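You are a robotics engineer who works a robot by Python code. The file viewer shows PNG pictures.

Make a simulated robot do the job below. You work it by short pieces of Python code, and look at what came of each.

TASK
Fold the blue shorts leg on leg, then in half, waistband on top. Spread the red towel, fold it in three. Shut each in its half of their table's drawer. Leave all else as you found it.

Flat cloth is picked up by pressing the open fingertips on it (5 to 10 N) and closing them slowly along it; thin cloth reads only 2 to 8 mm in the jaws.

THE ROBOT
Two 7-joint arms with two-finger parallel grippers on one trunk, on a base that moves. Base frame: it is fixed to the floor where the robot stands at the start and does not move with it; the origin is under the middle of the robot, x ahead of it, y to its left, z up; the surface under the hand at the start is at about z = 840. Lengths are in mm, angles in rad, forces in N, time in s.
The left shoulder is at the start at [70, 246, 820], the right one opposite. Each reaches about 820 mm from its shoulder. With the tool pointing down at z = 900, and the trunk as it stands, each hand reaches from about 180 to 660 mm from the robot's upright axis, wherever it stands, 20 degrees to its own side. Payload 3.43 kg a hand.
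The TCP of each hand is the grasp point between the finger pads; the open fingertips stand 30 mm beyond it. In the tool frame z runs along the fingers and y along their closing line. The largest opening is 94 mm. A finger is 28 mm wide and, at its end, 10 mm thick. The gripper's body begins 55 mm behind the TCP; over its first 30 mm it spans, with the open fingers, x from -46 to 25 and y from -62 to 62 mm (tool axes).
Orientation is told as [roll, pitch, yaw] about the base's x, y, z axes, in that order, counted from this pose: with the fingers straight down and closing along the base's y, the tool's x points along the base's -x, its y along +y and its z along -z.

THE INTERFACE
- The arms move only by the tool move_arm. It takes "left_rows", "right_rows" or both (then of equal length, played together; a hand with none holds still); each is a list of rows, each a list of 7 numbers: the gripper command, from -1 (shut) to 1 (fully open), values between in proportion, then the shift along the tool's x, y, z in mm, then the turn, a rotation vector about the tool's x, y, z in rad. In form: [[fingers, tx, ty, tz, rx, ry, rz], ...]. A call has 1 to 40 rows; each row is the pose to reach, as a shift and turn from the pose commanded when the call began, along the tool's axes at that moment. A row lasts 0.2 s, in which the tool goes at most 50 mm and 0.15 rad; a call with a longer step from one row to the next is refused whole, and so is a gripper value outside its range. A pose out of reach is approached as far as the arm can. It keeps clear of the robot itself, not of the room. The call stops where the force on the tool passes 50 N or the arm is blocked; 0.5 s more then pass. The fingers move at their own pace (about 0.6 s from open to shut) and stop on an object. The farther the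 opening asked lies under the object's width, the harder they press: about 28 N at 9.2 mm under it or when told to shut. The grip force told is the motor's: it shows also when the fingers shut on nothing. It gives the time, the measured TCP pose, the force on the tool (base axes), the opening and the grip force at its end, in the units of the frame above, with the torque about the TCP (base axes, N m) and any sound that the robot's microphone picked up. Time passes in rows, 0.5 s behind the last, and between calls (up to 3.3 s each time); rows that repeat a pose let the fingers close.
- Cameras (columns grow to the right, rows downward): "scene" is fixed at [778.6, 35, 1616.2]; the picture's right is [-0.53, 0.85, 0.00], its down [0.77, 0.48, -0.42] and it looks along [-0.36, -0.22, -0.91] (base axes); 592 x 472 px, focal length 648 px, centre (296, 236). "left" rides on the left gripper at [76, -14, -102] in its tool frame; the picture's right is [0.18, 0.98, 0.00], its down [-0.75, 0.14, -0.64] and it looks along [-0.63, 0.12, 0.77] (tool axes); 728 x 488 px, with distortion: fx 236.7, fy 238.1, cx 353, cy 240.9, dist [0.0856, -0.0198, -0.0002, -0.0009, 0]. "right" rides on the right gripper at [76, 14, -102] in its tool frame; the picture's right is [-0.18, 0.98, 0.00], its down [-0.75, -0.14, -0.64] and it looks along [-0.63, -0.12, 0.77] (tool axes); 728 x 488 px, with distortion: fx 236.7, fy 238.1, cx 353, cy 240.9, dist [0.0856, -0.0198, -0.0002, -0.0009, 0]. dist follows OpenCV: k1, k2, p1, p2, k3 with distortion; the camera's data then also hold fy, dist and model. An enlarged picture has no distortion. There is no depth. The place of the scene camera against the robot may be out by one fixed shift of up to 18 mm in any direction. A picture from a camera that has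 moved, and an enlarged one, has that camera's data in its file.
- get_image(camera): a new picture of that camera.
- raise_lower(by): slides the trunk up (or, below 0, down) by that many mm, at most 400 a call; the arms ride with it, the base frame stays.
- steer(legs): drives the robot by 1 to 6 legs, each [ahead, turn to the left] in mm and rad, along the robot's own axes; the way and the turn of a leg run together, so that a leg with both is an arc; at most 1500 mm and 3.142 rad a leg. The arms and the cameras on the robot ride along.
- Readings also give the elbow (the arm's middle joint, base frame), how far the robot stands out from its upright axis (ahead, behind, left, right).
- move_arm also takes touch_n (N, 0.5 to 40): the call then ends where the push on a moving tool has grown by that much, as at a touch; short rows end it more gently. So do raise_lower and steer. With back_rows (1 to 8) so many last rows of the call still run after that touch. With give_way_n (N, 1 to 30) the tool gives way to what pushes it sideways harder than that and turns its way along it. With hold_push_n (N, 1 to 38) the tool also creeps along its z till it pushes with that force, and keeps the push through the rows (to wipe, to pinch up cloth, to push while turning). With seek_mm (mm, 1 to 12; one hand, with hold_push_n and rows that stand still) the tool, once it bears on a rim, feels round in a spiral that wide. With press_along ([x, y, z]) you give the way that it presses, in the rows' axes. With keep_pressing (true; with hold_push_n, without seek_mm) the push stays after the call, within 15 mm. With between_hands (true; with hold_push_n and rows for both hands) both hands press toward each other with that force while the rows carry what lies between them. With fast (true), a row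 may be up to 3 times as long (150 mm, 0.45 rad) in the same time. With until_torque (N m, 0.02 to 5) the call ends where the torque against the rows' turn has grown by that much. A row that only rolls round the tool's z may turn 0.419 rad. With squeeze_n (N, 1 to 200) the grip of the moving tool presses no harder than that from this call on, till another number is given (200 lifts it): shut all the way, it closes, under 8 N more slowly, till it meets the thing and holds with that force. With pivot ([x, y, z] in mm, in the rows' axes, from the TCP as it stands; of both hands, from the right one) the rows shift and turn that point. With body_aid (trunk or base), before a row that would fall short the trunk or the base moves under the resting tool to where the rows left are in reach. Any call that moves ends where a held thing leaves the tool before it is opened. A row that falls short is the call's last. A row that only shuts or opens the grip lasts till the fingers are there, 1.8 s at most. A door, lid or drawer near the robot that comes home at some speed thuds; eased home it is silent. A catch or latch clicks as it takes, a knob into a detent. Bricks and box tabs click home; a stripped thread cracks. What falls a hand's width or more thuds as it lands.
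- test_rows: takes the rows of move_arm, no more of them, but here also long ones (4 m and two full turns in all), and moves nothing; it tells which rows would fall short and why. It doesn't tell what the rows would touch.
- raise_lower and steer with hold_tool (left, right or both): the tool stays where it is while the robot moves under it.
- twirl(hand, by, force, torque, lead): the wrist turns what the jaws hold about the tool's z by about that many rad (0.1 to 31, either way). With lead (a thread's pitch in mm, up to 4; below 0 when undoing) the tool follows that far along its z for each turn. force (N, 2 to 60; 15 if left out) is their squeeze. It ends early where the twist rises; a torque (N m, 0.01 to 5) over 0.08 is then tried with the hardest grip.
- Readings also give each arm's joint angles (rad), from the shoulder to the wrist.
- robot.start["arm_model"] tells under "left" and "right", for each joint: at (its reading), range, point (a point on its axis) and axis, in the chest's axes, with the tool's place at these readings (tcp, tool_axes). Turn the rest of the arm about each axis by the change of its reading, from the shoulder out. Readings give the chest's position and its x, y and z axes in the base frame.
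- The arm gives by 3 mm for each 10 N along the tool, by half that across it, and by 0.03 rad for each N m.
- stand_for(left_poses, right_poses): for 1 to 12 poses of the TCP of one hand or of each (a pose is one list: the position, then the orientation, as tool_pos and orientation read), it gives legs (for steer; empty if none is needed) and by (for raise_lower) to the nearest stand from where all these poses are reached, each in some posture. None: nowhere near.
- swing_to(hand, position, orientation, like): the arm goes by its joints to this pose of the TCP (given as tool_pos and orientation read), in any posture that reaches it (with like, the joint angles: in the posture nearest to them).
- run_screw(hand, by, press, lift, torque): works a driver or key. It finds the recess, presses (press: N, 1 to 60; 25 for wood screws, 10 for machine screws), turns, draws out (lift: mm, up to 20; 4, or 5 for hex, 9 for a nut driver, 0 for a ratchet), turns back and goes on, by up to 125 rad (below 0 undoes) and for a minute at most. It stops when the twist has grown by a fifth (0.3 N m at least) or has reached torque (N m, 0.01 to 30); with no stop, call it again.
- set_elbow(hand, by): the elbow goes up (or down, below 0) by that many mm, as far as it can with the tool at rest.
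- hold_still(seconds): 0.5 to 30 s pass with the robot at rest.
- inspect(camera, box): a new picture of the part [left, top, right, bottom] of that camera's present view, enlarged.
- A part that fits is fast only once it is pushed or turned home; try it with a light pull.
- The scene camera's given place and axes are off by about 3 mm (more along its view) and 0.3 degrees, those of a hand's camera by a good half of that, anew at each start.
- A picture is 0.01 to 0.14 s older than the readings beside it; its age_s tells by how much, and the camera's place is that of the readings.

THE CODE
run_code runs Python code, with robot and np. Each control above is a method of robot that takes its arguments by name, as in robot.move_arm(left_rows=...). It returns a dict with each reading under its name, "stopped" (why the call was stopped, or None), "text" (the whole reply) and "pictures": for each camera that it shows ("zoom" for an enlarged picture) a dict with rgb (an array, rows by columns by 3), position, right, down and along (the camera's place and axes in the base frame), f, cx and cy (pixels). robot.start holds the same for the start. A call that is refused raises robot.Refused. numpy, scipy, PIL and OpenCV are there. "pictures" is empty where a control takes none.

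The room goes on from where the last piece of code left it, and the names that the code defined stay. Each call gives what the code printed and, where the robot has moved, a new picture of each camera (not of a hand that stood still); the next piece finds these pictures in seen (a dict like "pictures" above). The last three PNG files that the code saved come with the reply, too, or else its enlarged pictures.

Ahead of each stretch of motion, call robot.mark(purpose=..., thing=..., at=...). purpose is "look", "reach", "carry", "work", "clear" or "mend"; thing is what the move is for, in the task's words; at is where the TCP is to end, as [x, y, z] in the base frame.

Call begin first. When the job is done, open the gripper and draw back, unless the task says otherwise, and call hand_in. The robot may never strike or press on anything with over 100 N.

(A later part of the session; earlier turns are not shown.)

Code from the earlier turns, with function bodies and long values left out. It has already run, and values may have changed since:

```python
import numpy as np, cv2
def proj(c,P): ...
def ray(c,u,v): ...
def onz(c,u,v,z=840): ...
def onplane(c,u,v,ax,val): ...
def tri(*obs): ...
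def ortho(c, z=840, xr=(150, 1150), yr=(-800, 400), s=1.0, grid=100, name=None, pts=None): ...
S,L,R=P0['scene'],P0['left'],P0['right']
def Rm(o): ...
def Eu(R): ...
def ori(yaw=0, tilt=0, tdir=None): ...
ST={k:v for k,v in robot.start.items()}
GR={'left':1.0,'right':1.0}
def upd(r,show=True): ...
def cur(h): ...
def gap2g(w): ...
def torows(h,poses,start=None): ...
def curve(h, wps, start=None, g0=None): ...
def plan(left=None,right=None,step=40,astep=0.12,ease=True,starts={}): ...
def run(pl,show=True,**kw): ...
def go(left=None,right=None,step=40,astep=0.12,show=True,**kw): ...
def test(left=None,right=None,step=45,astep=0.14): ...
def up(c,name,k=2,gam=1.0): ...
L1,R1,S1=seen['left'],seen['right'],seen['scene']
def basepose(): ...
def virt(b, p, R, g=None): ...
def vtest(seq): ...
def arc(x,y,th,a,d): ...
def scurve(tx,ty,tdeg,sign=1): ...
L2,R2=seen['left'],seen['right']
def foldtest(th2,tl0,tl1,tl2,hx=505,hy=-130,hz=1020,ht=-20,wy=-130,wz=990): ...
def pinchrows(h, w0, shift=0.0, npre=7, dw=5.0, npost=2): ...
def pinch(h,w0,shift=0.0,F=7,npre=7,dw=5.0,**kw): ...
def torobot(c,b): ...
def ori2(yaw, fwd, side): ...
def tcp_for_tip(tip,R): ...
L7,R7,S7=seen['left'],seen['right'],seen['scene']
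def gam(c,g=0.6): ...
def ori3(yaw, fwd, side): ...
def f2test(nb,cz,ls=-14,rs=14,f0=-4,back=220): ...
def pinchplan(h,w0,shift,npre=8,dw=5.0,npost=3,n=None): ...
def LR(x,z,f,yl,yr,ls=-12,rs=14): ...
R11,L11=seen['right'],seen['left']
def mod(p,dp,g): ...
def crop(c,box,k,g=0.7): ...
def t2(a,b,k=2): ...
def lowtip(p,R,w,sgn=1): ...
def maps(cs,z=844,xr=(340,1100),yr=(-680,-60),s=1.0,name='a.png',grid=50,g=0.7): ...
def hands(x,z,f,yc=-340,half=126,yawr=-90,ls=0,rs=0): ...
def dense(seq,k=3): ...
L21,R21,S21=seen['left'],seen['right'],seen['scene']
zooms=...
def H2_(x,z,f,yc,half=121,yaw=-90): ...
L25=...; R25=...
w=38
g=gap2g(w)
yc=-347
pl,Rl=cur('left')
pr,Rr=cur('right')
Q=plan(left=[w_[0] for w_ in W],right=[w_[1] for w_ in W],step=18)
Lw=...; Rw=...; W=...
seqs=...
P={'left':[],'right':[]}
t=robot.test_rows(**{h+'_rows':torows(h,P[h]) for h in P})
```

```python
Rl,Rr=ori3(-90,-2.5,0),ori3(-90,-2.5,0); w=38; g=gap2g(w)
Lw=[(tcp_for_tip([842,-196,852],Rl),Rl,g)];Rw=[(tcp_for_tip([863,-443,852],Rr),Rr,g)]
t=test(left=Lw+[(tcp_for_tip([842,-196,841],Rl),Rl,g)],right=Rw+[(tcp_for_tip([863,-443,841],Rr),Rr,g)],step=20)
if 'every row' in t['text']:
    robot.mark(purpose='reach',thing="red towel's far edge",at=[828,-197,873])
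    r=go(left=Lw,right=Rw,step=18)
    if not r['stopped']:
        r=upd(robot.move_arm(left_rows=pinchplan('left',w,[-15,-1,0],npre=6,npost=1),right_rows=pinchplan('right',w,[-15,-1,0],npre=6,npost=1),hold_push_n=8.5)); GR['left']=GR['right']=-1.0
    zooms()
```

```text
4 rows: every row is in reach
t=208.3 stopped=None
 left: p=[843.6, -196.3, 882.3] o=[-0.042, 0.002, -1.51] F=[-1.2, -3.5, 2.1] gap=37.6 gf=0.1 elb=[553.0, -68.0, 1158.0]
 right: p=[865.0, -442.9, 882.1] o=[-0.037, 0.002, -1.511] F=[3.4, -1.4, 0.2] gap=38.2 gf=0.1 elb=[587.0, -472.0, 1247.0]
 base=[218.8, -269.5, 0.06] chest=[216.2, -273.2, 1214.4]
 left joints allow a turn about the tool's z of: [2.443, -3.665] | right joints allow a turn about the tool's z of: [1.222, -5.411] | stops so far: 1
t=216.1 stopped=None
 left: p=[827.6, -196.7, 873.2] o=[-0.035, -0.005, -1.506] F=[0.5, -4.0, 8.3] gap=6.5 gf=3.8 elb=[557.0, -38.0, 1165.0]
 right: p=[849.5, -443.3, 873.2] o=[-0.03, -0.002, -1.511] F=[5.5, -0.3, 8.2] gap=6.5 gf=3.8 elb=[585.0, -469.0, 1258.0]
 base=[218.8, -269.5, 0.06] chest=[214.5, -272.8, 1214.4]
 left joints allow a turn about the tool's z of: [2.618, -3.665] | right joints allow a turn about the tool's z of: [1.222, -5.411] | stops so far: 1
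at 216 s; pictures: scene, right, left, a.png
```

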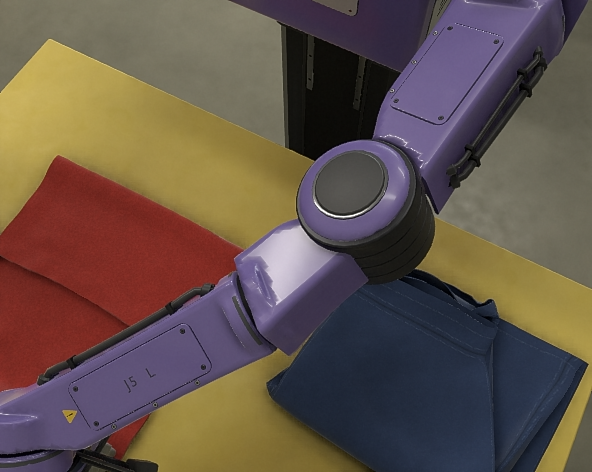

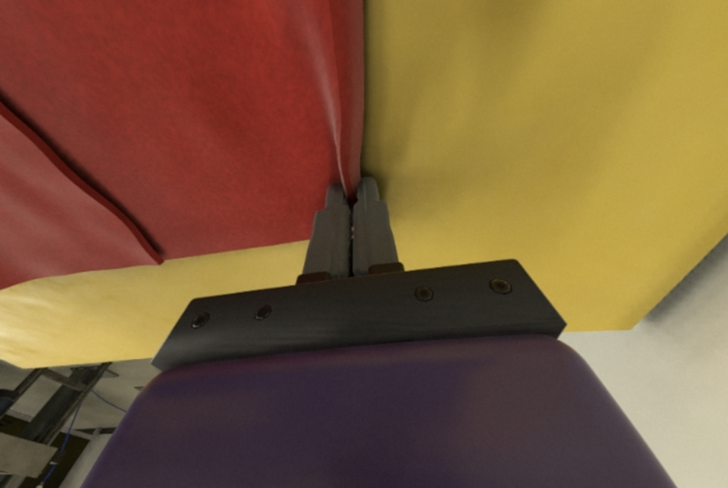

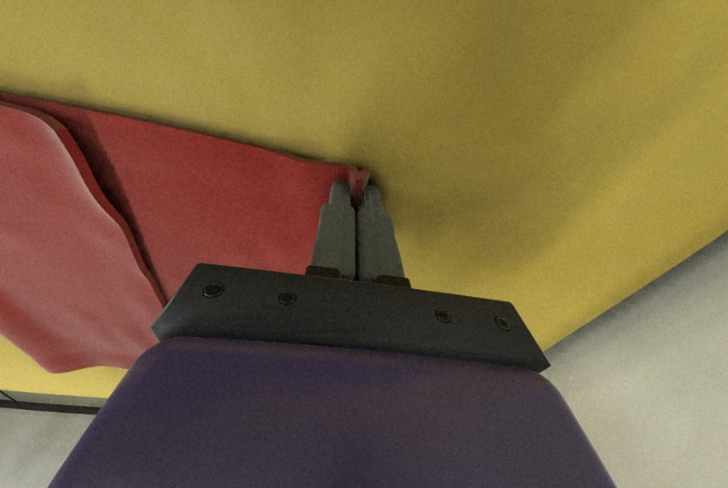

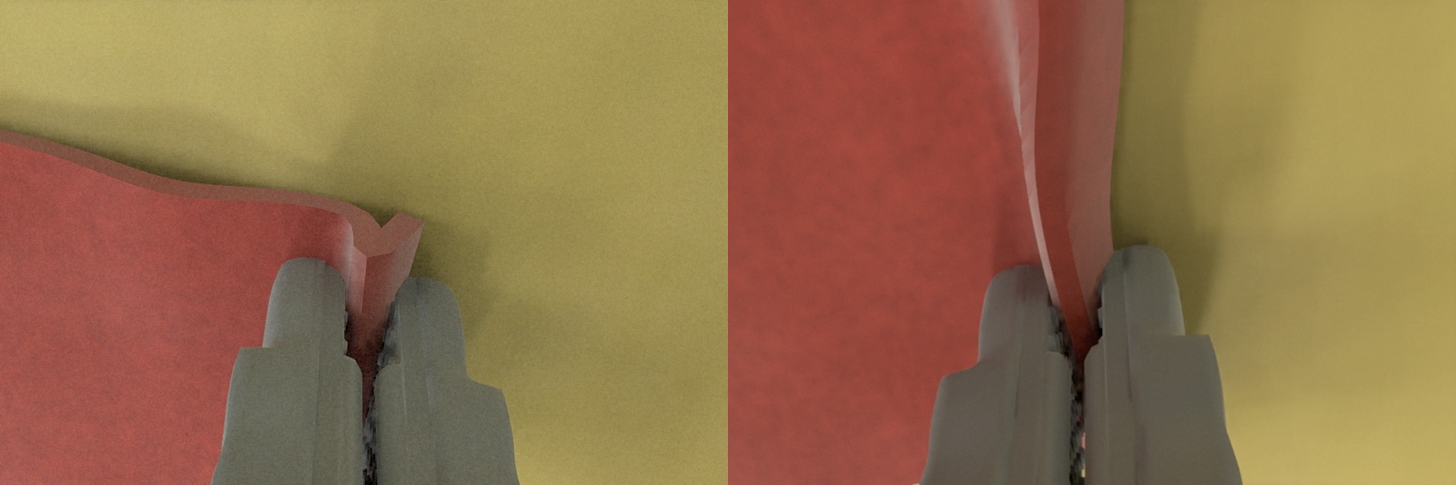

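```python
yc=-345; hf=123.3
pl,Rl=cur('left');pr,Rr=cur('right')
W=[H2_(825,877,-1,yc,hf),H2_(790,922,3,yc,hf)]
Q=plan(left=[w_[0] for w_ in W],right=[w_[1] for w_ in W],step=18)
P={'left':[(pl,Rl,-1),(pl+[0,0,1],Rl,-1),(pl+[0,0,4],Rl,-1)]+Q['left'],'right':[(pr,Rr,-1),(pr+[0,0,1],Rr,-1),(pr+[0,0,4],Rr,-1)]+Q['right']}
t=robot.test_rows(**{h+'_rows':torows(h,P[h]) for h in P});print(t['text'])
if 'every row' in t['text']:
    robot.mark(purpose='work',thing="red towel",at=[545,-214,900])
    r=run(P)
    if not r['stopped'] and min(r['left_finger_gap'],r['right_finger_gap'])>1.5:
        r=upd(robot.steer(legs=[[-150,0]]))
        W=[H2_(596,906,15,yc,hf),H2_(566,879,24,yc,hf)]
        Lw=[w_[0] for w_ in W];Rw=[w_[1] for w_ in W]
        t=test(left=Lw,right=Rw,step=16)
        if not r['stopped'] and 'every row' in t['text']: r=go(left=Lw,right=Rw,step=16,astep=0.08)
        L28=robot.get_image(camera='left')['pictures']['left']; R28=robot.get_image(camera='right')['pictures']['right']; S28=robot.get_image(camera='scene')['pictures']['scene']
        maps([L28,R28,S28],xr=(460,780),yr=(-560,-120),s=1.4,z=856)
```

```text
every row is in reach
t=218.7 stopped=None
 left: p=[782.2, -201.2, 948.8] o=[0.044, 0.004, -1.515] F=[-1.1, -3.9, 0.6] gap=6.5 gf=3.5 elb=[556.0, 34.0, 1237.0]
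 right: p=[796.1, -447.0, 947.7] o=[0.045, 0.004, -1.511] F=[4.4, -2.0, 0.0] gap=6.5 gf=3.6 elb=[543.0, -463.0, 1368.0]
 base=[218.8, -269.5, 0.06] chest=[216.4, -273.3, 1214.7]
 left joints allow a turn about the tool's z of: [2.967, -3.84] | right joints allow a turn about the tool's z of: [1.396, -5.76] | stops so far: 1
t=220.5 stopped=None
 left: p=[635.4, -210.3, 949.2] o=[0.045, 0.003, -1.515] F=[-1.9, -3.7, 1.0] gap=6.5 gf=3.8 elb=[410.0, 25.0, 1237.1]
 right: p=[649.2, -456.3, 947.9] o=[0.045, 0.004, -1.513] F=[3.3, -2.0, -0.2] gap=6.5 gf=3.9 elb=[398.0, -472.0, 1367.0]
 base=[71.9, -283.8, 0.063] chest=[69.3, -282.0, 1214.8]
 stops so far: 1
8 rows: every row is in reach
t=222.5 stopped=None
 left: p=[547.5, -214.4, 906.1] o=[0.419, -0.004, -1.511] F=[-1.5, -3.0, 2.1] gap=6.3 gf=3.6 elb=[399.0, 55.0, 1262.0]
 right: p=[562.4, -461.0, 905.9] o=[0.419, -0.002, -1.513] F=[3.2, -2.3, -0.2] gap=6.5 gf=3.5 elb=[378.0, -480.0, 1398.0]
 base=[72.0, -283.8, 0.063] chest=[70.9, -282.0, 1214.8]
 left joints allow a turn about the tool's z of: [3.491, -2.443] | right joints allow a turn about the tool's z of: [3.665, -1.571] | stops so far: 1
at 222 s; pictures: scene, right, left, a.png
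```

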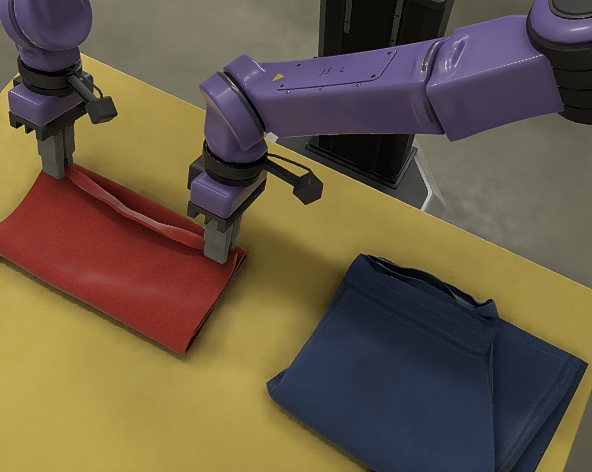

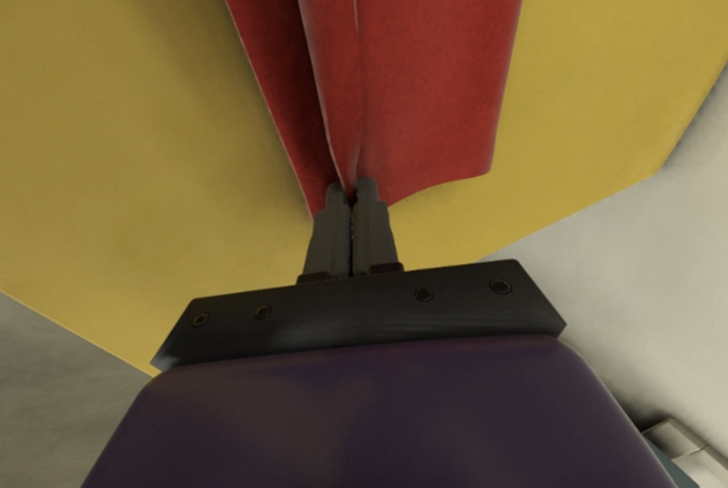

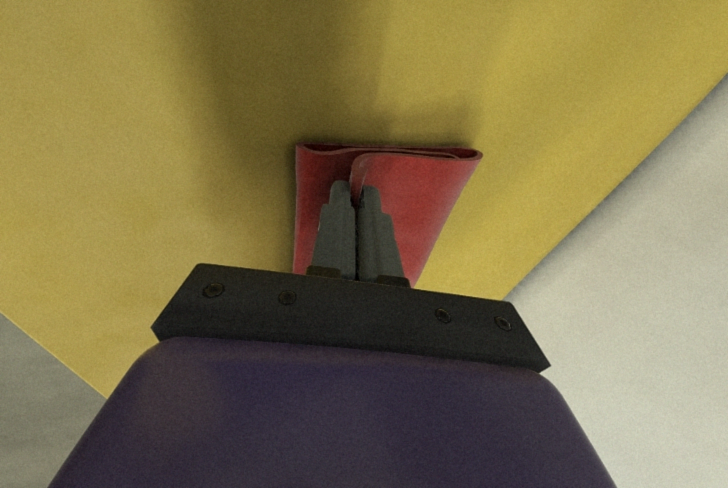

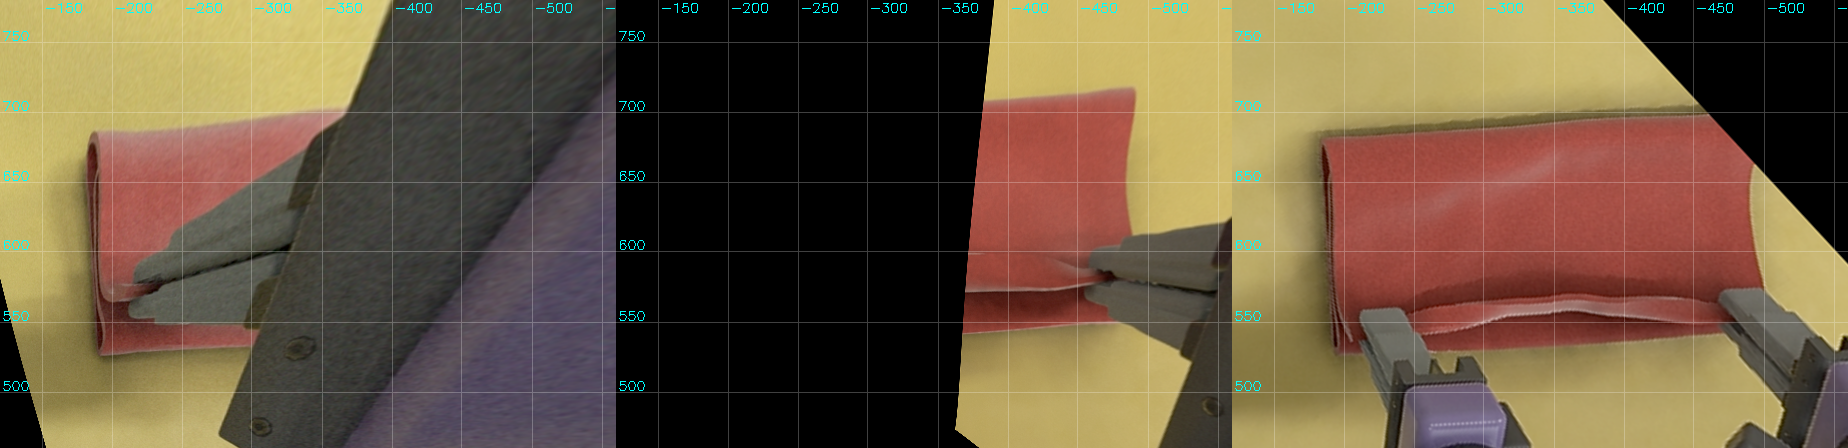

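```python
seqs=[(563,875,25,-1),(562,875,25,gap2g(18)),(558,878,24,gap2g(34)),(547,881,21,g),(530,886,17,g),(512,900,12,g),(498,925,8,g),(492,950,5,g),(490,965,4,g)]
P={'left':[],'right':[]}
for x,zz,f,gg in seqs:
    a=H2_(x,zz,f,yc,hf); P['left'].append((a[0][0],a[0][1],gg));P['right'].append((a[1][0],a[1][1],gg))
t=robot.test_rows(**{h+'_rows':torows(h,P[h]) for h in P});print(t['text'])
if 'every row' in t['text']:
    robot.mark(purpose='clear',thing="red towel",at=[float(x) for x in P['left'][-1][0]])
    r=run(P)
    L29=robot.get_image(camera='left')['pictures']['left']; R29=robot.get_image(camera='right')['pictures']['right']; S29=robot.get_image(camera='scene')['pictures']['scene']
    maps([L29,R29,S29],xr=(460,780),yr=(-560,-120),s=1.4,z=856)
    maps([L21,R21,R11,L7],xr=(-1600,600),yr=(-1400,1000),s=0.2,z=0,grid=500,name='b.png')
```

```text
every row is in reach
t=229.6 stopped=None
 left: p=[480.6, -219.4, 994.8] o=[0.065, 0.007, -1.513] F=[-1.0, -4.1, 1.6] gap=37.8 gf=0.0 elb=[379.0, 78.0, 1308.0]
 right: p=[494.9, -464.6, 994.9] o=[0.072, -0.002, -1.512] F=[3.6, -2.2, -0.5] gap=37.8 gf=0.2 elb=[295.0, -471.0, 1464.0]
 base=[72.0, -283.8, 0.063] chest=[71.0, -282.1, 1214.5]
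 left joints allow a turn about the tool's z of: [3.491, -3.665] | right joints allow a turn about the tool's z of: [0.873, -6.109] | stops so far: 1
at 230 s; pictures: scene, right, left, a.png, b.png
```

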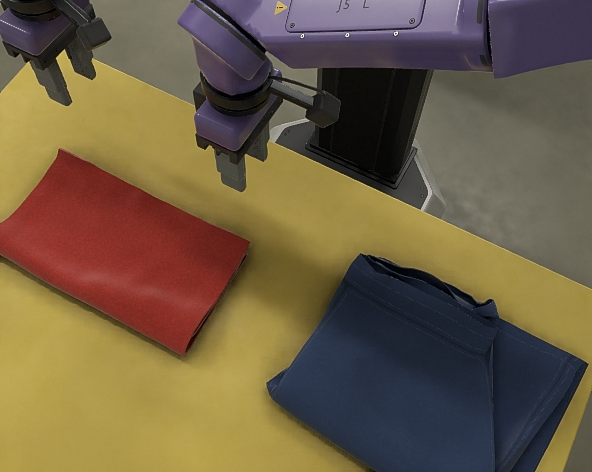

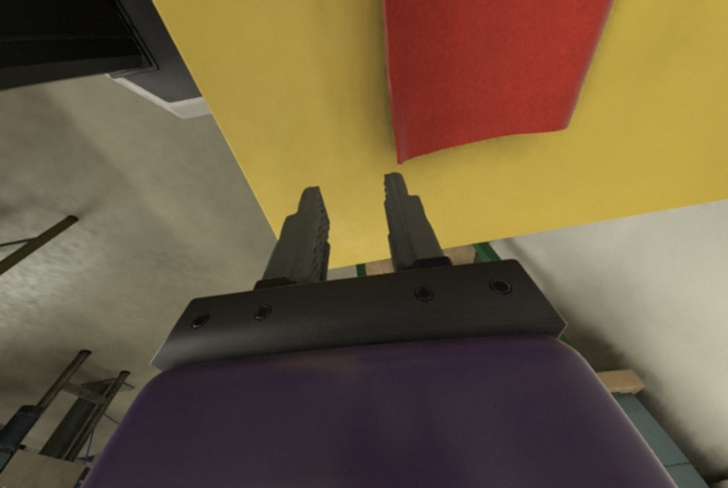

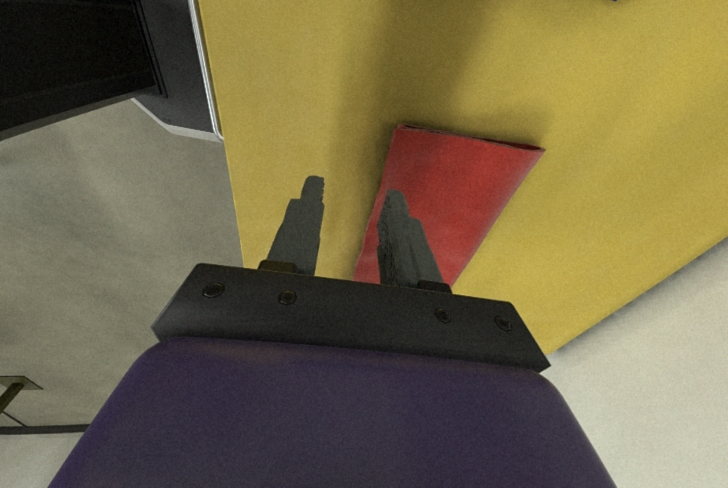

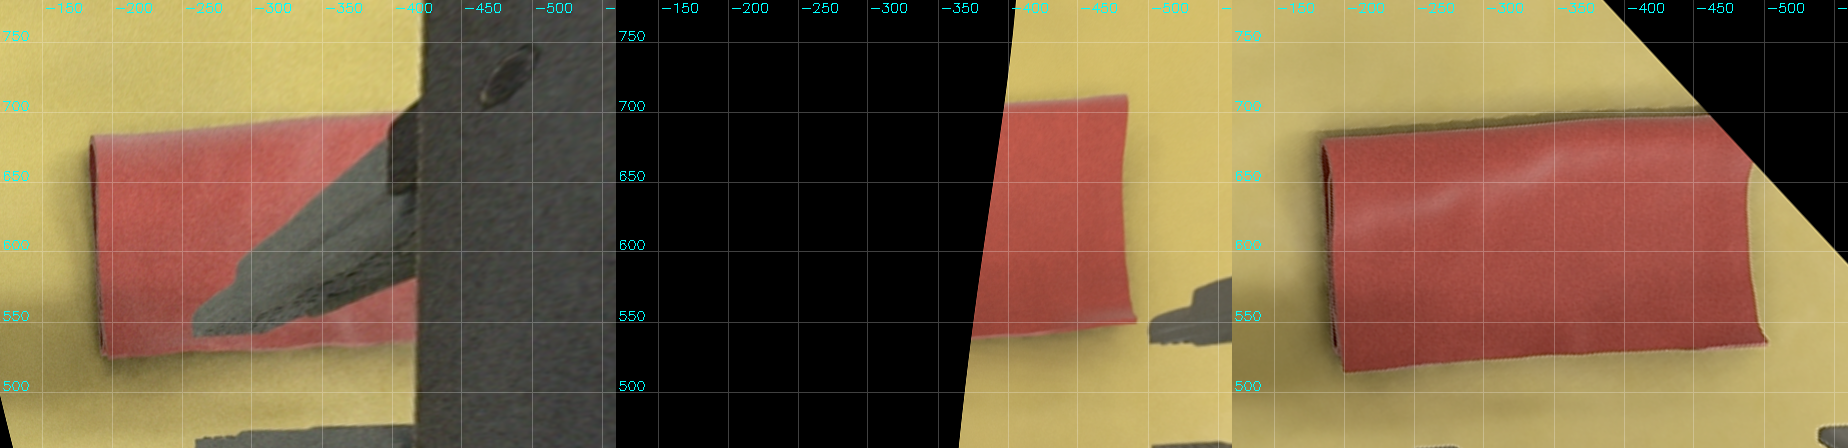

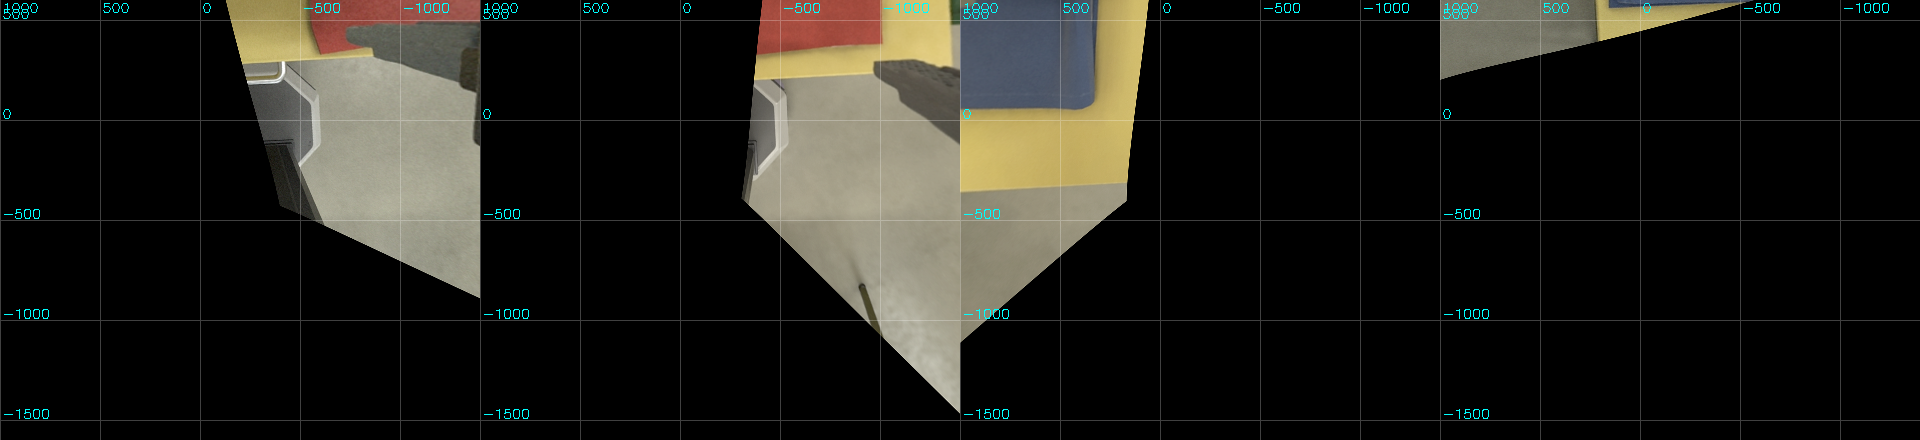

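```python
print(basepose(), cur('left')[0], cur('right')[0])
print('foot seen by scene',onz(S29,541,31,0).round(),'foot seen by right',onz(R29,76,218,0).round(),onz(R21,42,215,0).round())
maps([S29,S1,R29,L29],xr=(-1500,500),yr=(-1300,700),s=0.24,z=0,grid=250,name='b.png',g=0.8)
```

```text
[  71.         -282.1           3.45696462 1214.5       ] [ 480.6 -219.4  994.8] [ 494.9 -464.6  994.9]
foot seen by scene [-903.  -78.    0.] foot seen by right [-823. -911.    0.] [-817. -908.    0.]
at 230 s; pictures: b.png
```

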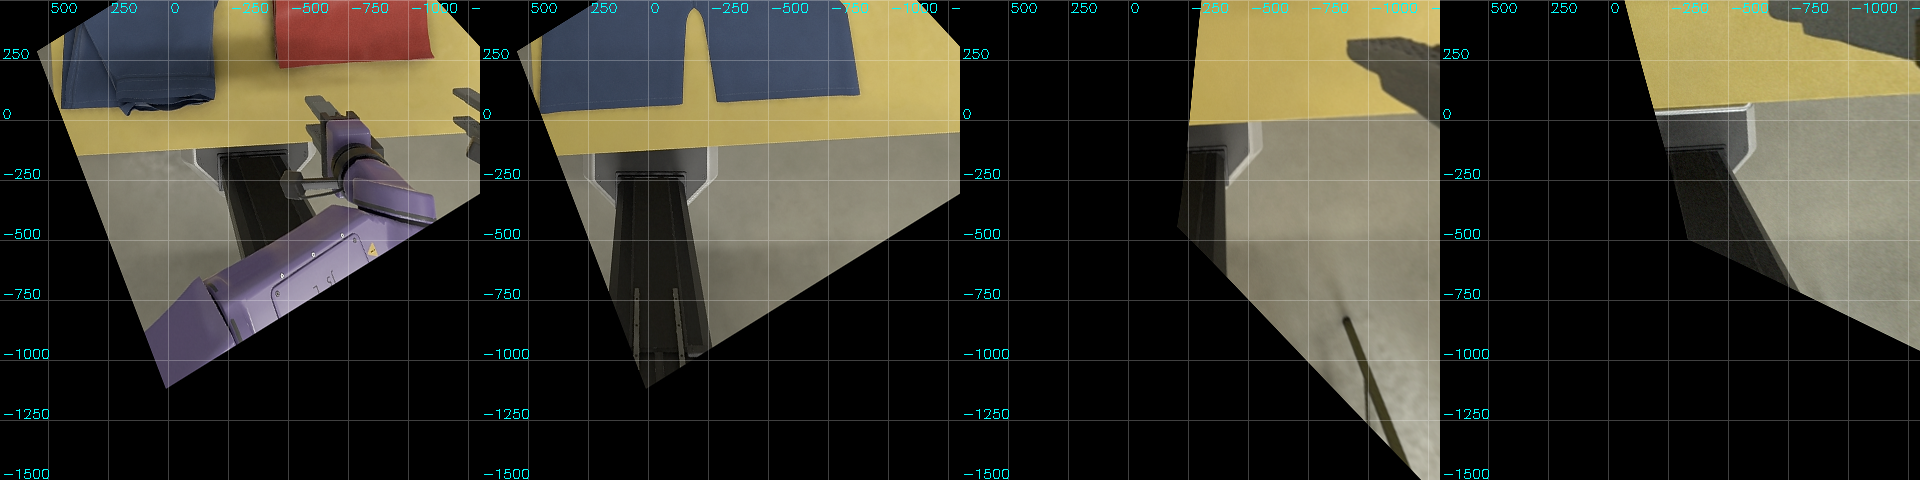

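```python
TH=np.radians(3.3); eu=np.array([np.cos(TH),np.sin(TH),0]); ev=np.array([-np.sin(TH),np.cos(TH),0]); C0=np.array([365.5,-203.5,0])
def T(u,v,z): return C0+u*eu+v*ev+[0,0,z]
def uv(p): d=np.array(p,float)-C0; return np.array([d@eu,d@ev,p[2]]).round(1)
bar=T(-35,0,769); print(bar)
b3=(-240,-205,3.3)
for h,i in(('right',2),('left',1)):
  for tl in (42,):
    Rh=ori3(-90,tl,0); seq=[]
    for du,back in [(0,90),(0,16),(-100,16),(-200,16),(-260,16),(-300,16),(-330,16),(-360,16),(-390,16)]:
        s=[b3,None,None]; s[i]=(bar+du*eu-back*Rh[:,2],Rh); seq.append(tuple(s))
    print(h,tl); vtest(seq)
print(scurve(*b3,sign=-1))
```

```text
[ 330.55803642 -205.51474094  769.        ]
right 42
right hand would fall short: row 1, 2, 3, 4, 5, 6, 7, 8, 9 (row 1: the arm would meet the robot's body; short by 170.0 mm and 0.436 rad; another posture of the arm reaches the last pose; with body_aid the robot looks for a place from which the rows are in reach)
left 42
every row is in reach
[[-162.6682963200633, -0.6053221771866291], [-162.6682963200633, 0.6025826278017067]]
at 230 s; pictures: scene
```

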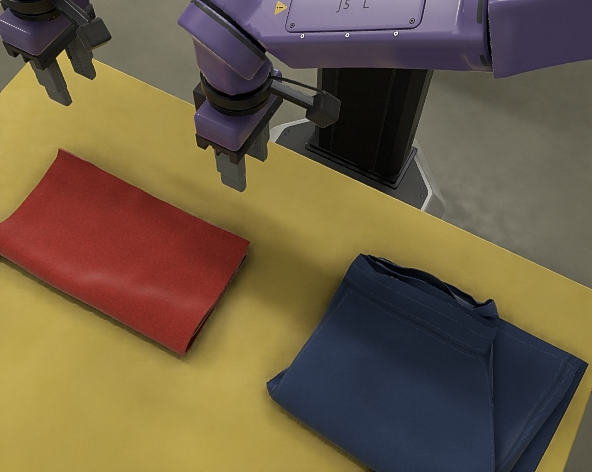

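```python
Rh=ori3(-90,42,0); g38=gap2g(38)
robot.mark(purpose='reach',thing="drawer handle",at=[float(x) for x in bar-16*Rh[:,2]])
r=upd(robot.steer(legs=scurve(*b3,sign=-1)))
Lw=[(bar-150*Rh[:,2]+[0,10,25],ori3(-90,30,0),g38),(bar-68*Rh[:,2],Rh,g38)]
t=test(left=Lw,step=35)
if not r['stopped'] and 'every row' in t['text']:
    r=go(left=Lw,step=35)
    ZH=robot.inspect(camera='left',box=[230,20,470,270])['pictures']['zoom']; up(ZH,'a.png',1.6,0.7)
```

```text
t=234.0 stopped=None
 left: p=[166.1, -142.1, 994.3] o=[0.068, 0.005, -1.513] F=[-1.6, -4.0, 1.5] gap=37.8 gf=0.0 elb=[63.0, 155.0, 1309.0]
 right: p=[180.3, -387.5, 994.6] o=[0.072, -0.002, -1.512] F=[3.8, -1.4, -0.3] gap=37.8 gf=0.0 elb=[-20.0, -394.0, 1464.0]
 base=[-244.1, -202.8, 0.065] chest=[-243.8, -205.2, 1214.5]
 stops so far: 1
8 rows: every row is in reach
t=236.1 stopped=None
 left: p=[284.7, -208.3, 819.9] o=[0.737, 0.002, -1.515] F=[-3.0, -2.0, 2.4] gap=37.8 gf=0.0 elb=[99.0, 22.0, 1191.0]
 right: p=[179.6, -387.1, 995.0] o=[0.072, -0.002, -1.51] F=[2.7, -1.8, -0.7] gap=37.8 gf=0.1 elb=[-20.0, -394.0, 1465.0]
 base=[-244.1, -202.8, 0.065] chest=[-244.4, -204.9, 1214.9]
 left joints allow a turn about the tool's z of: [2.269, -2.967] | stops so far: 1
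at 236 s; pictures: scene, right, left, a.png
```

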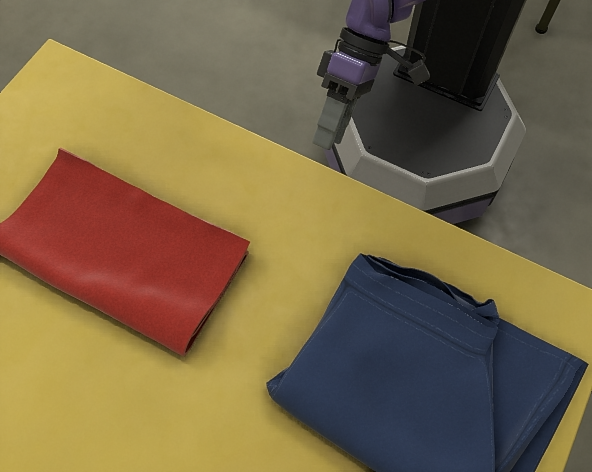

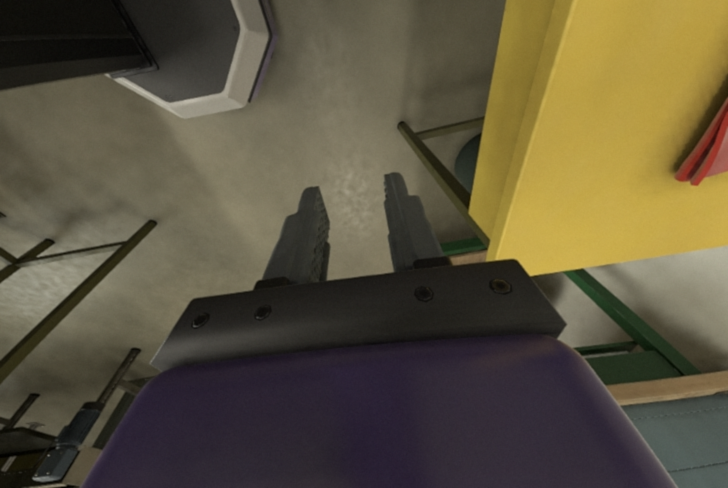

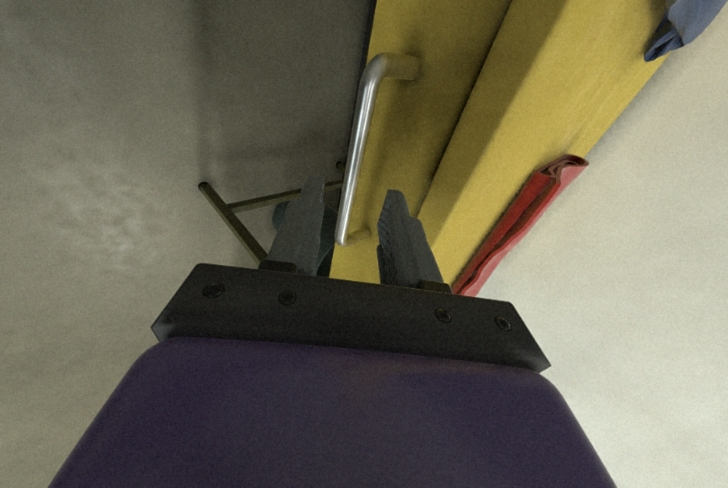

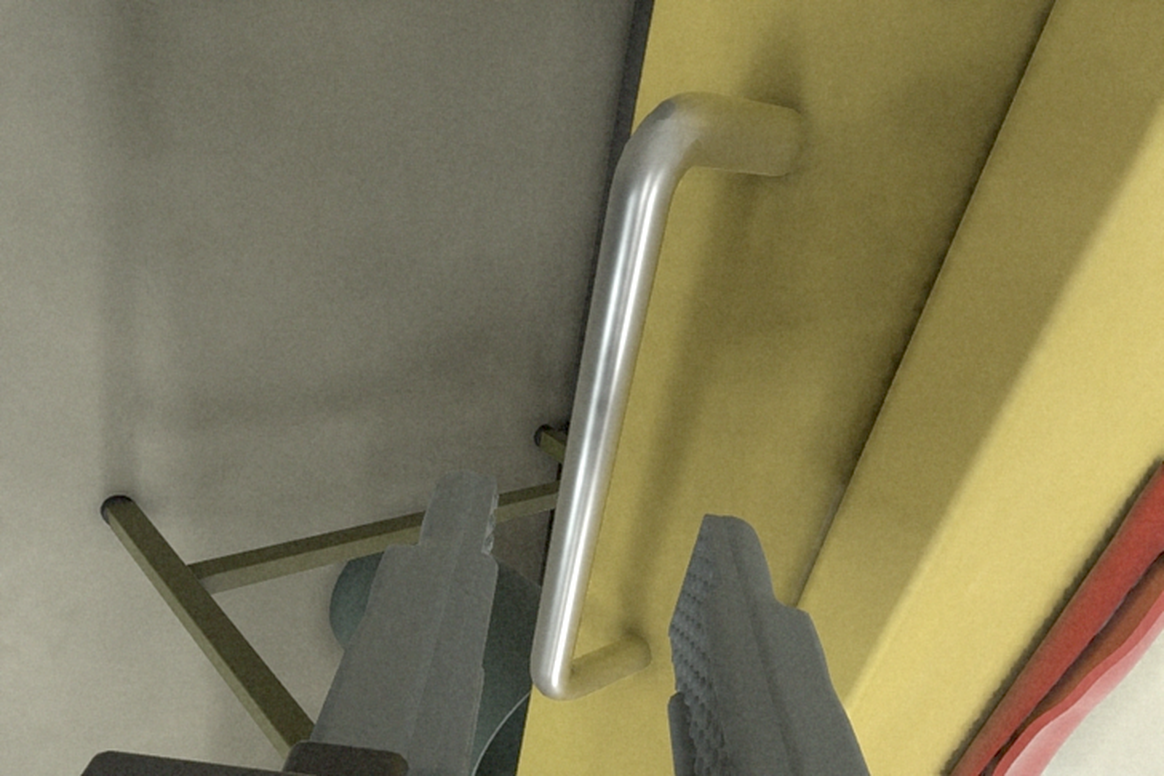

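```python
def plane(c,a,b): n=np.cross(ray(c,*a),ray(c,*b)); n/=np.linalg.norm(n); return n,n@c['position']
pls=[plane(ZH,(636/1.6,230/1.6),(560/1.6,640/1.6)),plane(L25,(287.5,40),(288.5,150)),plane(L2,(280,161),(350,184))]
def at_y(pls,y):
    Aq=np.array([[n[0],n[2]] for n,d in pls]);bq=np.array([d-n[1]*y for n,d in pls]); s=np.linalg.lstsq(Aq,bq,rcond=None)[0]; return np.array([s[0],y,s[1]]),(Aq@s-bq).round(1)
for y in(-160,-205,-250): print(at_y(pls,y),at_y(pls[:2],y)[0].round(1))
barm=at_y(pls,-205.5)[0]; p,R=cur('left'); print('in tool',(R.T@(barm-p)).round(1))
print('post foot',onplane(ZH,800/1.6,140/1.6,2,barm[2]).round())
```

```text
(array([ 328.03281312, -160.        ,  766.84687196]), array([1.1, 0.7, 1.6])) [ 328.8 -160.   767.6]
(array([ 330.87469952, -205.        ,  767.65535874]), array([0.8, 0.5, 1.2])) [ 331.5 -205.   768.2]
(array([ 333.71658592, -250.        ,  768.46384551]), array([0.6, 0.4, 0.8])) [ 334.1 -250.   768.8]
in tool [ 0.1 -0.8 69.8]
post foot [ 373. -136.  768.]
at 236 s; pictures: none, as the robot has not moved
```

```python
p,R=cur('left'); pg=barm-13*Rh[:,2]
robot.mark(purpose='reach',thing="drawer handle",at=[float(x) for x in pg])
Q=plan(left=[(pg,Rh,g38)],step=18)['left']
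r=run({'left':Q+[(pg,Rh,-1),(pg,Rh,-1)]})
if not r['stopped'] and 5<r['left_finger_gap']<16:
    p,R=cur('left')
    robot.mark(purpose='work',thing="drawer",at=[float(x) for x in p-220*eu])
    ds=[4,11,22,36]+list(range(52,205,17))+[214,220]
    r=run({'left':[(p-d*eu,R,-1) for d in ds]},give_way_n=8)
```

```text
t=238.2 stopped=None
 left: p=[322.7, -205.2, 777.9] o=[0.726, -0.004, -1.508] F=[-1.1, -2.1, 3.8] gap=11.8 gf=28.3 elb=[92.0, 4.0, 1154.0]
 right: p=[179.7, -387.0, 994.9] o=[0.072, -0.002, -1.51] F=[2.9, -1.4, -0.1] gap=37.8 gf=0.1 elb=[-19.0, -394.0, 1465.0]
 base=[-244.1, -202.8, 0.065] chest=[-244.3, -204.8, 1214.9]
 left joints allow a turn about the tool's z of: [3.84, -2.967] | stops so far: 1
t=241.8 stopped=None
 left: p=[103.5, -218.0, 777.9] o=[0.733, -0.005, -1.506] F=[3.7, 1.1, 4.0] gap=11.8 gf=27.9 elb=[88.0, -21.0, 1161.0]
 right: p=[179.8, -387.0, 994.9] o=[0.072, -0.002, -1.51] F=[3.7, -2.0, -0.6] gap=37.8 gf=0.0 elb=[-19.0, -394.0, 1465.0]
 base=[-244.1, -202.8, 0.065] chest=[-244.2, -204.8, 1215.0]
 left joints allow a turn about the tool's z of: [4.538, -2.443] | stops so far: 1
at 242 s; pictures: scene, left
```

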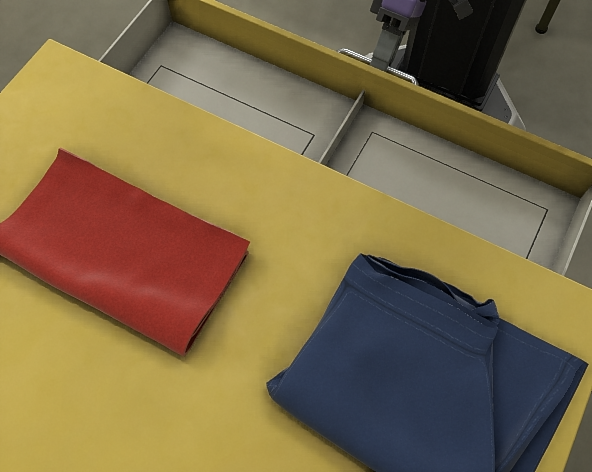

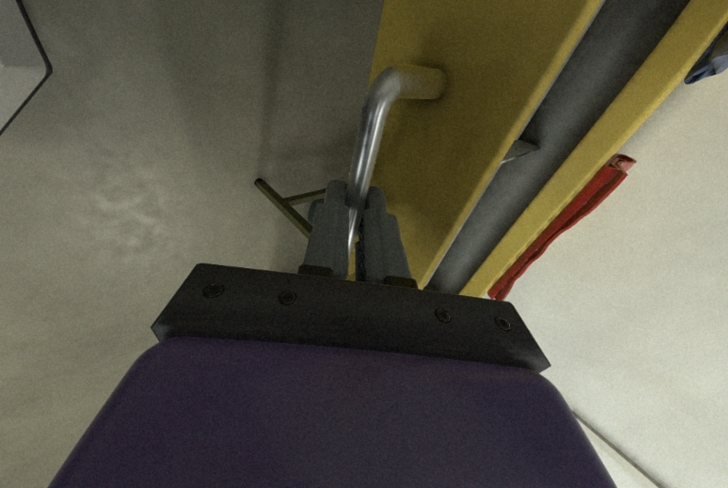

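```python
p,R=cur('left')
robot.mark(purpose='work',thing="drawer",at=[float(x) for x in p-170*eu])
Pp=[(p-d*eu,R,-1) for d in range(10,171,10)]
t=robot.test_rows(left_rows=torows('left',Pp));print(t['text'])
if 'every row' in t['text']:
    r=run({'left':Pp},give_way_n=8,touch_n=14)
    print('opened by',(barm-13*Rh[:,2]-cur('left')[0])@eu)
```

```text
every row is in reach
t=248.8 stopped=stopped in row 17 (left hand): the force on the tool changed by as much as was asked; the commanded pose now lies on the row's line, as far along as the tool got
 left: p=[-46.7, -226.9, 777.8] o=[0.742, -0.004, -1.506] F=[7.1, -0.6, 3.4] gap=11.8 gf=28.5 elb=[53.0, -63.0, 1096.0]
 right: p=[178.6, -387.4, 995.3] o=[0.073, -0.002, -1.511] F=[2.9, -2.1, -0.9] gap=37.8 gf=0.0 elb=[-20.0, -394.0, 1464.0]
 base=[-244.2, -202.8, 0.065] chest=[-245.6, -205.2, 1214.2]
 left joints allow a turn about the tool's z of: [0.0, -1.92] | stops so far: 1 | stopped in row 17 (left hand): the force on the tool changed by as much as was asked; the commanded pose now lies on the row's line, as far along as the tool got
opened by 369.5133211245521
at 249 s; pictures: scene, left
```

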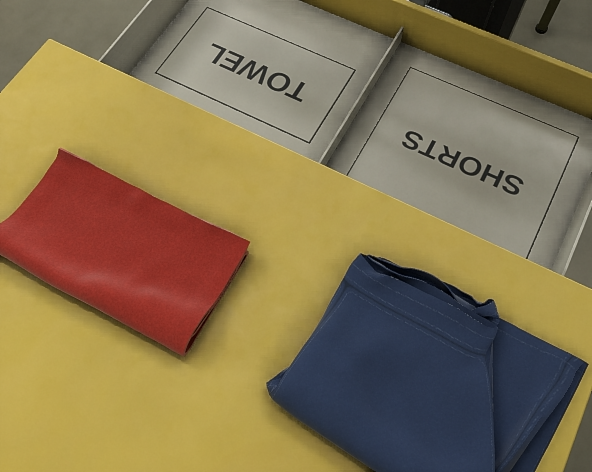

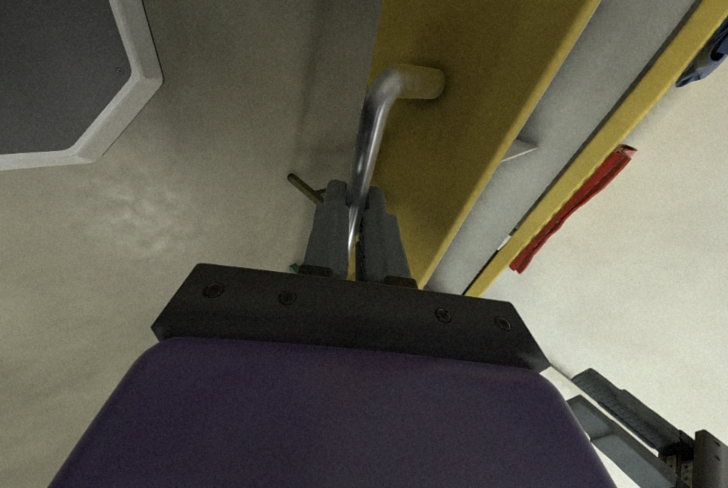

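```python
S30=seen['scene']
# calibrate the scene camera's fixed shift on points that the hand cameras measured
obs=[((50,39),[390,-649,840]),((152.5,145.5),[465.7,-395.5,847]),((332,234),[448,-113,845.5]),((380,257),[444,-47,845.5]),((286,372),[634,-69,847]),((74,67),[416,-580,844.5]),((246,130),[372,-303,844.5]),((591.5,357),[428,233,847])]
from scipy.optimize import least_squares
def shifted(c,d): e=dict(c); e['position']=c['position']+d; return e
sol=least_squares(lambda d:np.concatenate([proj(shifted(S,d),P_)-np.array(q) for q,P_ in obs]),[0,0,0]); SO=sol.x; print('scene shift',SO.round(1),np.abs(sol.fun).max().round(1))
Sc=shifted(S30,SO); Sp=shifted(S30,SO-150*eu)
for nm,a,b in (('shorts near R',(372,132),(410,68)),('shorts near L',(547,210),(578,137)),('towel near R',(161,66),(207,8)),('towel near L',(314,135),(355,70)),('divider top',(362,92),(402,28))):
    q,e=tri((Sp,*a),(Sc,*b)); print(nm,uv(q),e)
print('towel far',uv(onz(Sc,155,72,729)),uv(onz(Sc,310,143,729)))
print('front wall foot',uv(onz(Sc,450,53,729)),uv(onz(Sc,560,103,729)),'side wall feet',uv(onz(Sc,150,50,729)),uv(onz(Sc,570,215,729)))
print('side wall tops',uv(onz(Sc,128,25,805)),uv(onz(Sc,580,232,805)))
ortho(gam(Sc,0.8),z=729,xr=(-100,450),yr=(-700,300),s=1.4,grid=50,name='a.png')
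ortho(gam(Sc,0.7),z=855,xr=(380,760),yr=(-540,280),s=1.8,grid=50,name='b.png')
```

```text
scene shift [ 2.7  1.5 -4.7] 1.5
shorts near R [-310.8   36.3  723.3] [0.1, 0.1]
shorts near L [-301.6  333.5  736.4] [0.2, 0.2]
towel near R [-258.4 -341.6  725. ] [0.1, 0.1]
towel near L [-255.8  -42.4  730.7] [0.2, 0.2]
divider top [-332.9    1.5  781. ] [0.3, 0.3]
towel far [ -90.3 -340.7  729. ] [-90.2 -41.3 729. ]
front wall foot [-369.    84.9  729. ] [-358.4  286.8  729. ] side wall feet [-126.  -375.1  729. ] [-165.1  368.4  729. ]
side wall tops [-104.2 -384.6  805. ] [-95.2 375.7 805. ]
at 249 s; pictures: a.png, b.png
```

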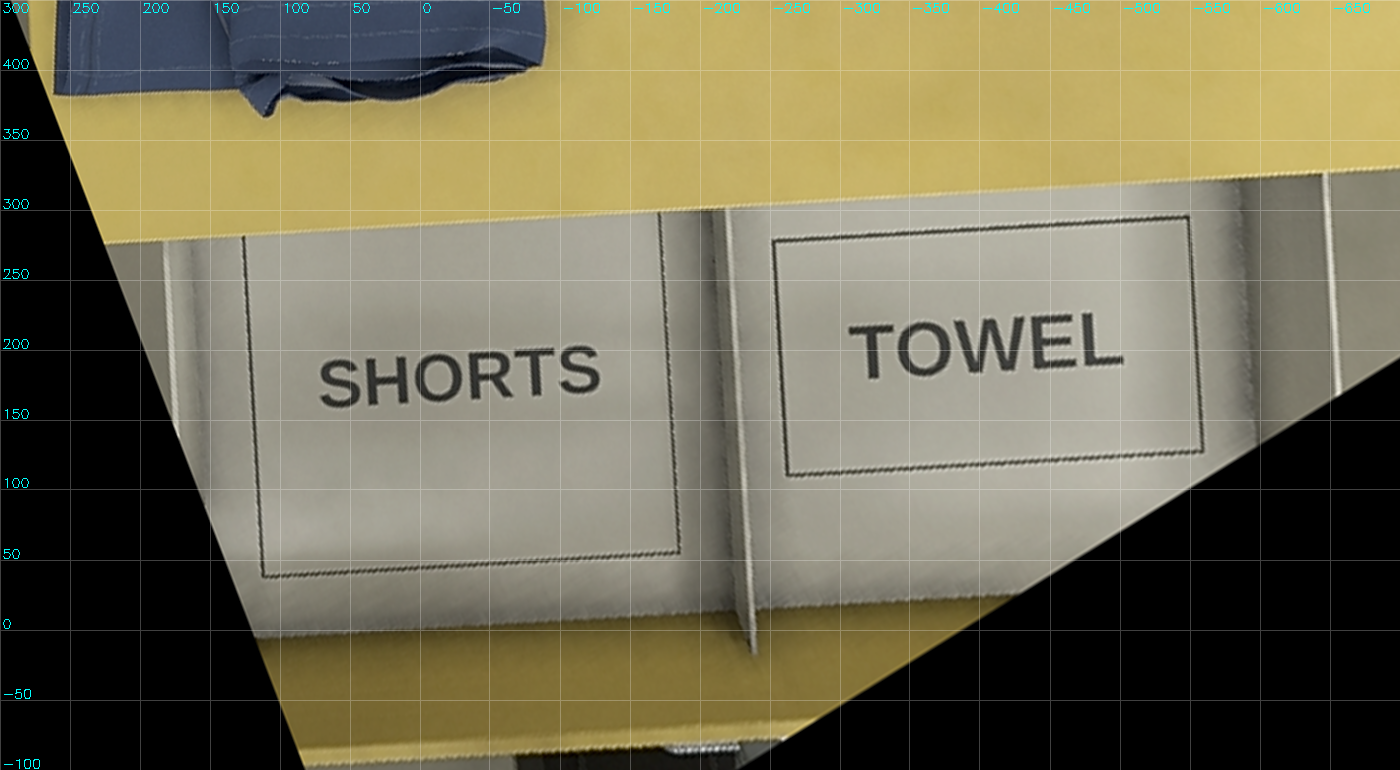

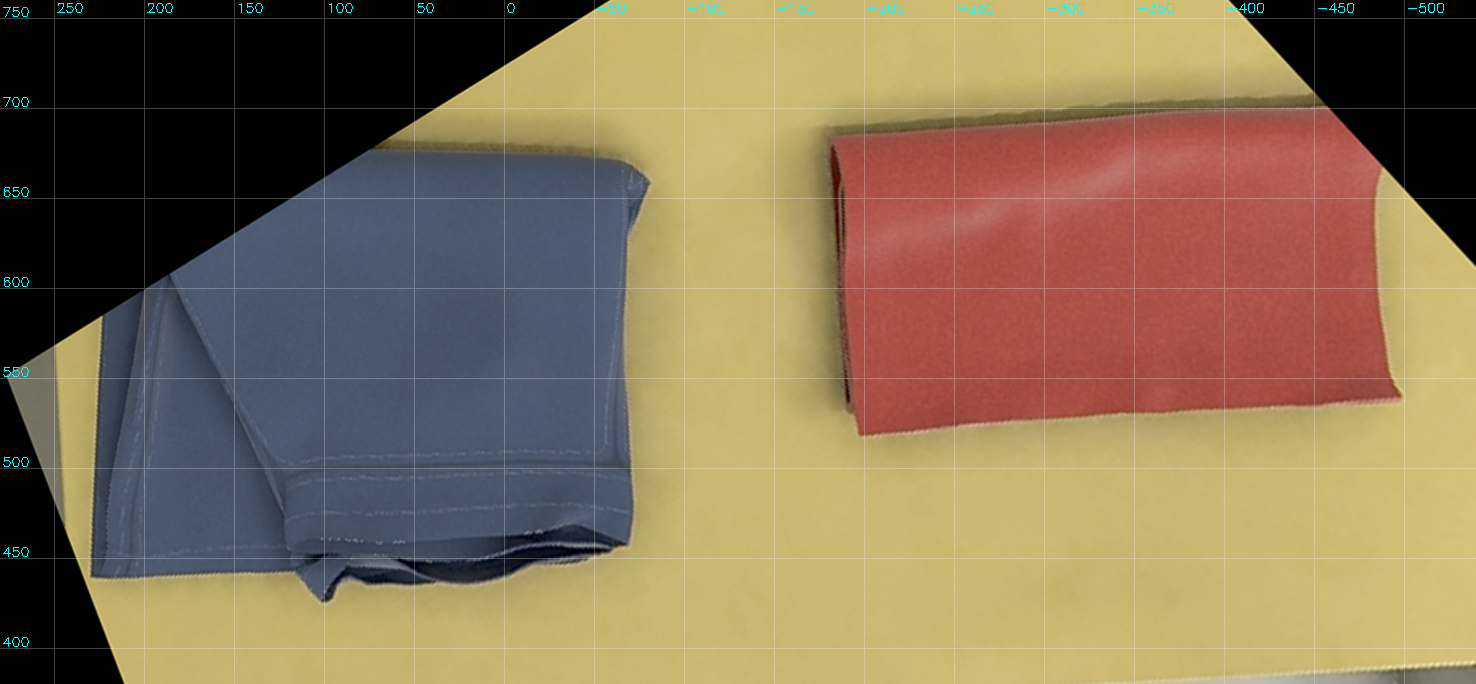

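```python
print(ST['left_joint angles'],ST['right_joint angles'],uv(basepose()[[0,1,3]]))
def stand(du): 
    b=basepose(); a=np.radians(b[2]); return (b[0]+du*np.cos(a),b[1]+du*np.sin(a),b[2])
def pair(u,z,f,vl,vr,yawr=-90,sl=0,sr=0):
    Rl,Rr=ori3(-90,f,sl),ori3(yawr,f,sr); return (tcp_for_tip(T(u,vl,z),Rl),Rl),(tcp_for_tip(T(u,vr,z),Rr),Rr)
pl,Rl=cur('left')
start=[(None,(pl-50*Rl[:,2],Rl),cur('right')),(None,(pl+[20,120,190],ori3(-90,15,0)),cur('right'))]
for du in (190,215):
  s=stand(du)
  for yawr in(-90,90):
    print('== shorts du',du,'yawr',yawr)
    seq=[(s,*pair(60,930,10,400,150,yawr)),(s,*pair(112,842,11,405,165,yawr)),(s,*pair(30,865,8,320,80,yawr)),(s,*pair(-120,830,0,318,78,yawr)),(s,*pair(-220,780,-8,318,78,yawr)),(s,*pair(-255,745,-10,318,78,yawr))]
    vtest(start+dense(seq,2))
```

```text
[1.194, -0.372, 0.677, 1.922, -1.831, -2.15, 1.88] [2.726, -0.145, 0.075, 2.224, 0.344, -0.496, 1.632] [-610.2   33.5 1214.2]
== shorts du 190 yawr -90
left hand would fall short: row 2, 3, 4, 5, 6, 7, 8, 9, 10, 11, 12, 13 (row 2: the arm would meet the robot's body; short by 171.0 mm and 0.401 rad; another posture of the arm reaches the last pose; with body_aid the robot looks for a place from which the rows are in reach)
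right hand would fall short: row 3, 4, 5, 6, 7, 8, 9, 10, 11, 12, 13 (row 3: the arm would meet the robot's body; short by 31.0 mm and 0.017 rad; the last pose is in reach with the trunk moved by -500.0 mm; with body_aid the robot looks for a place from which the rows are in reach)
== shorts du 190 yawr 90
left hand would fall short: row 2, 3, 4, 5, 6, 7, 8, 9, 10, 11, 12, 13 (row 2: the arm would meet the robot's body; short by 171.0 mm and 0.401 rad; another posture of the arm reaches the last pose; with body_aid the robot looks for a place from which the rows are in reach)
right hand would fall short: row 12, 13 (row 12: the arm would meet the other arm; short by 21.0 mm and 0.017 rad; the last pose is in reach with the trunk moved by -500.0 mm; with body_aid the robot looks for a place from which the rows are in reach)
== shorts du 215 yawr -90
left hand would fall short: row 2, 3, 4, 5, 6, 7, 8, 9, 10, 11, 12, 13 (row 2: the arm would meet the robot's body; short by 171.0 mm and 0.401 rad; another posture of the arm reaches the last pose; with body_aid the robot looks for a place from which the rows are in reach)
right hand would fall short: row 3, 4, 5, 6, 7, 8, 9, 10, 11, 12, 13 (row 3: the arm would meet the robot's body; short by 56.0 mm and 0.017 rad; the last pose is in reach with the trunk moved by -550.0 mm; with body_aid the robot looks for a place from which the rows are in reach)
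== shorts du 215 yawr 90
left hand would fall short: row 2, 3, 4, 5, 6, 7, 8, 9, 10, 11, 12, 13 (row 2: the arm would meet the robot's body; short by 171.0 mm and 0.401 rad; another posture of the arm reaches the last pose; with body_aid the robot looks for a place from which the rows are in reach)
right hand would fall short: row 11, 13 (row 11: the arm would meet the robot's body; short by 23.0 mm and 0.035 rad; the last pose is in reach with the trunk moved by -550.0 mm; with body_aid the robot looks for a place from which the rows are in reach)
at 249 s; pictures: scene
```

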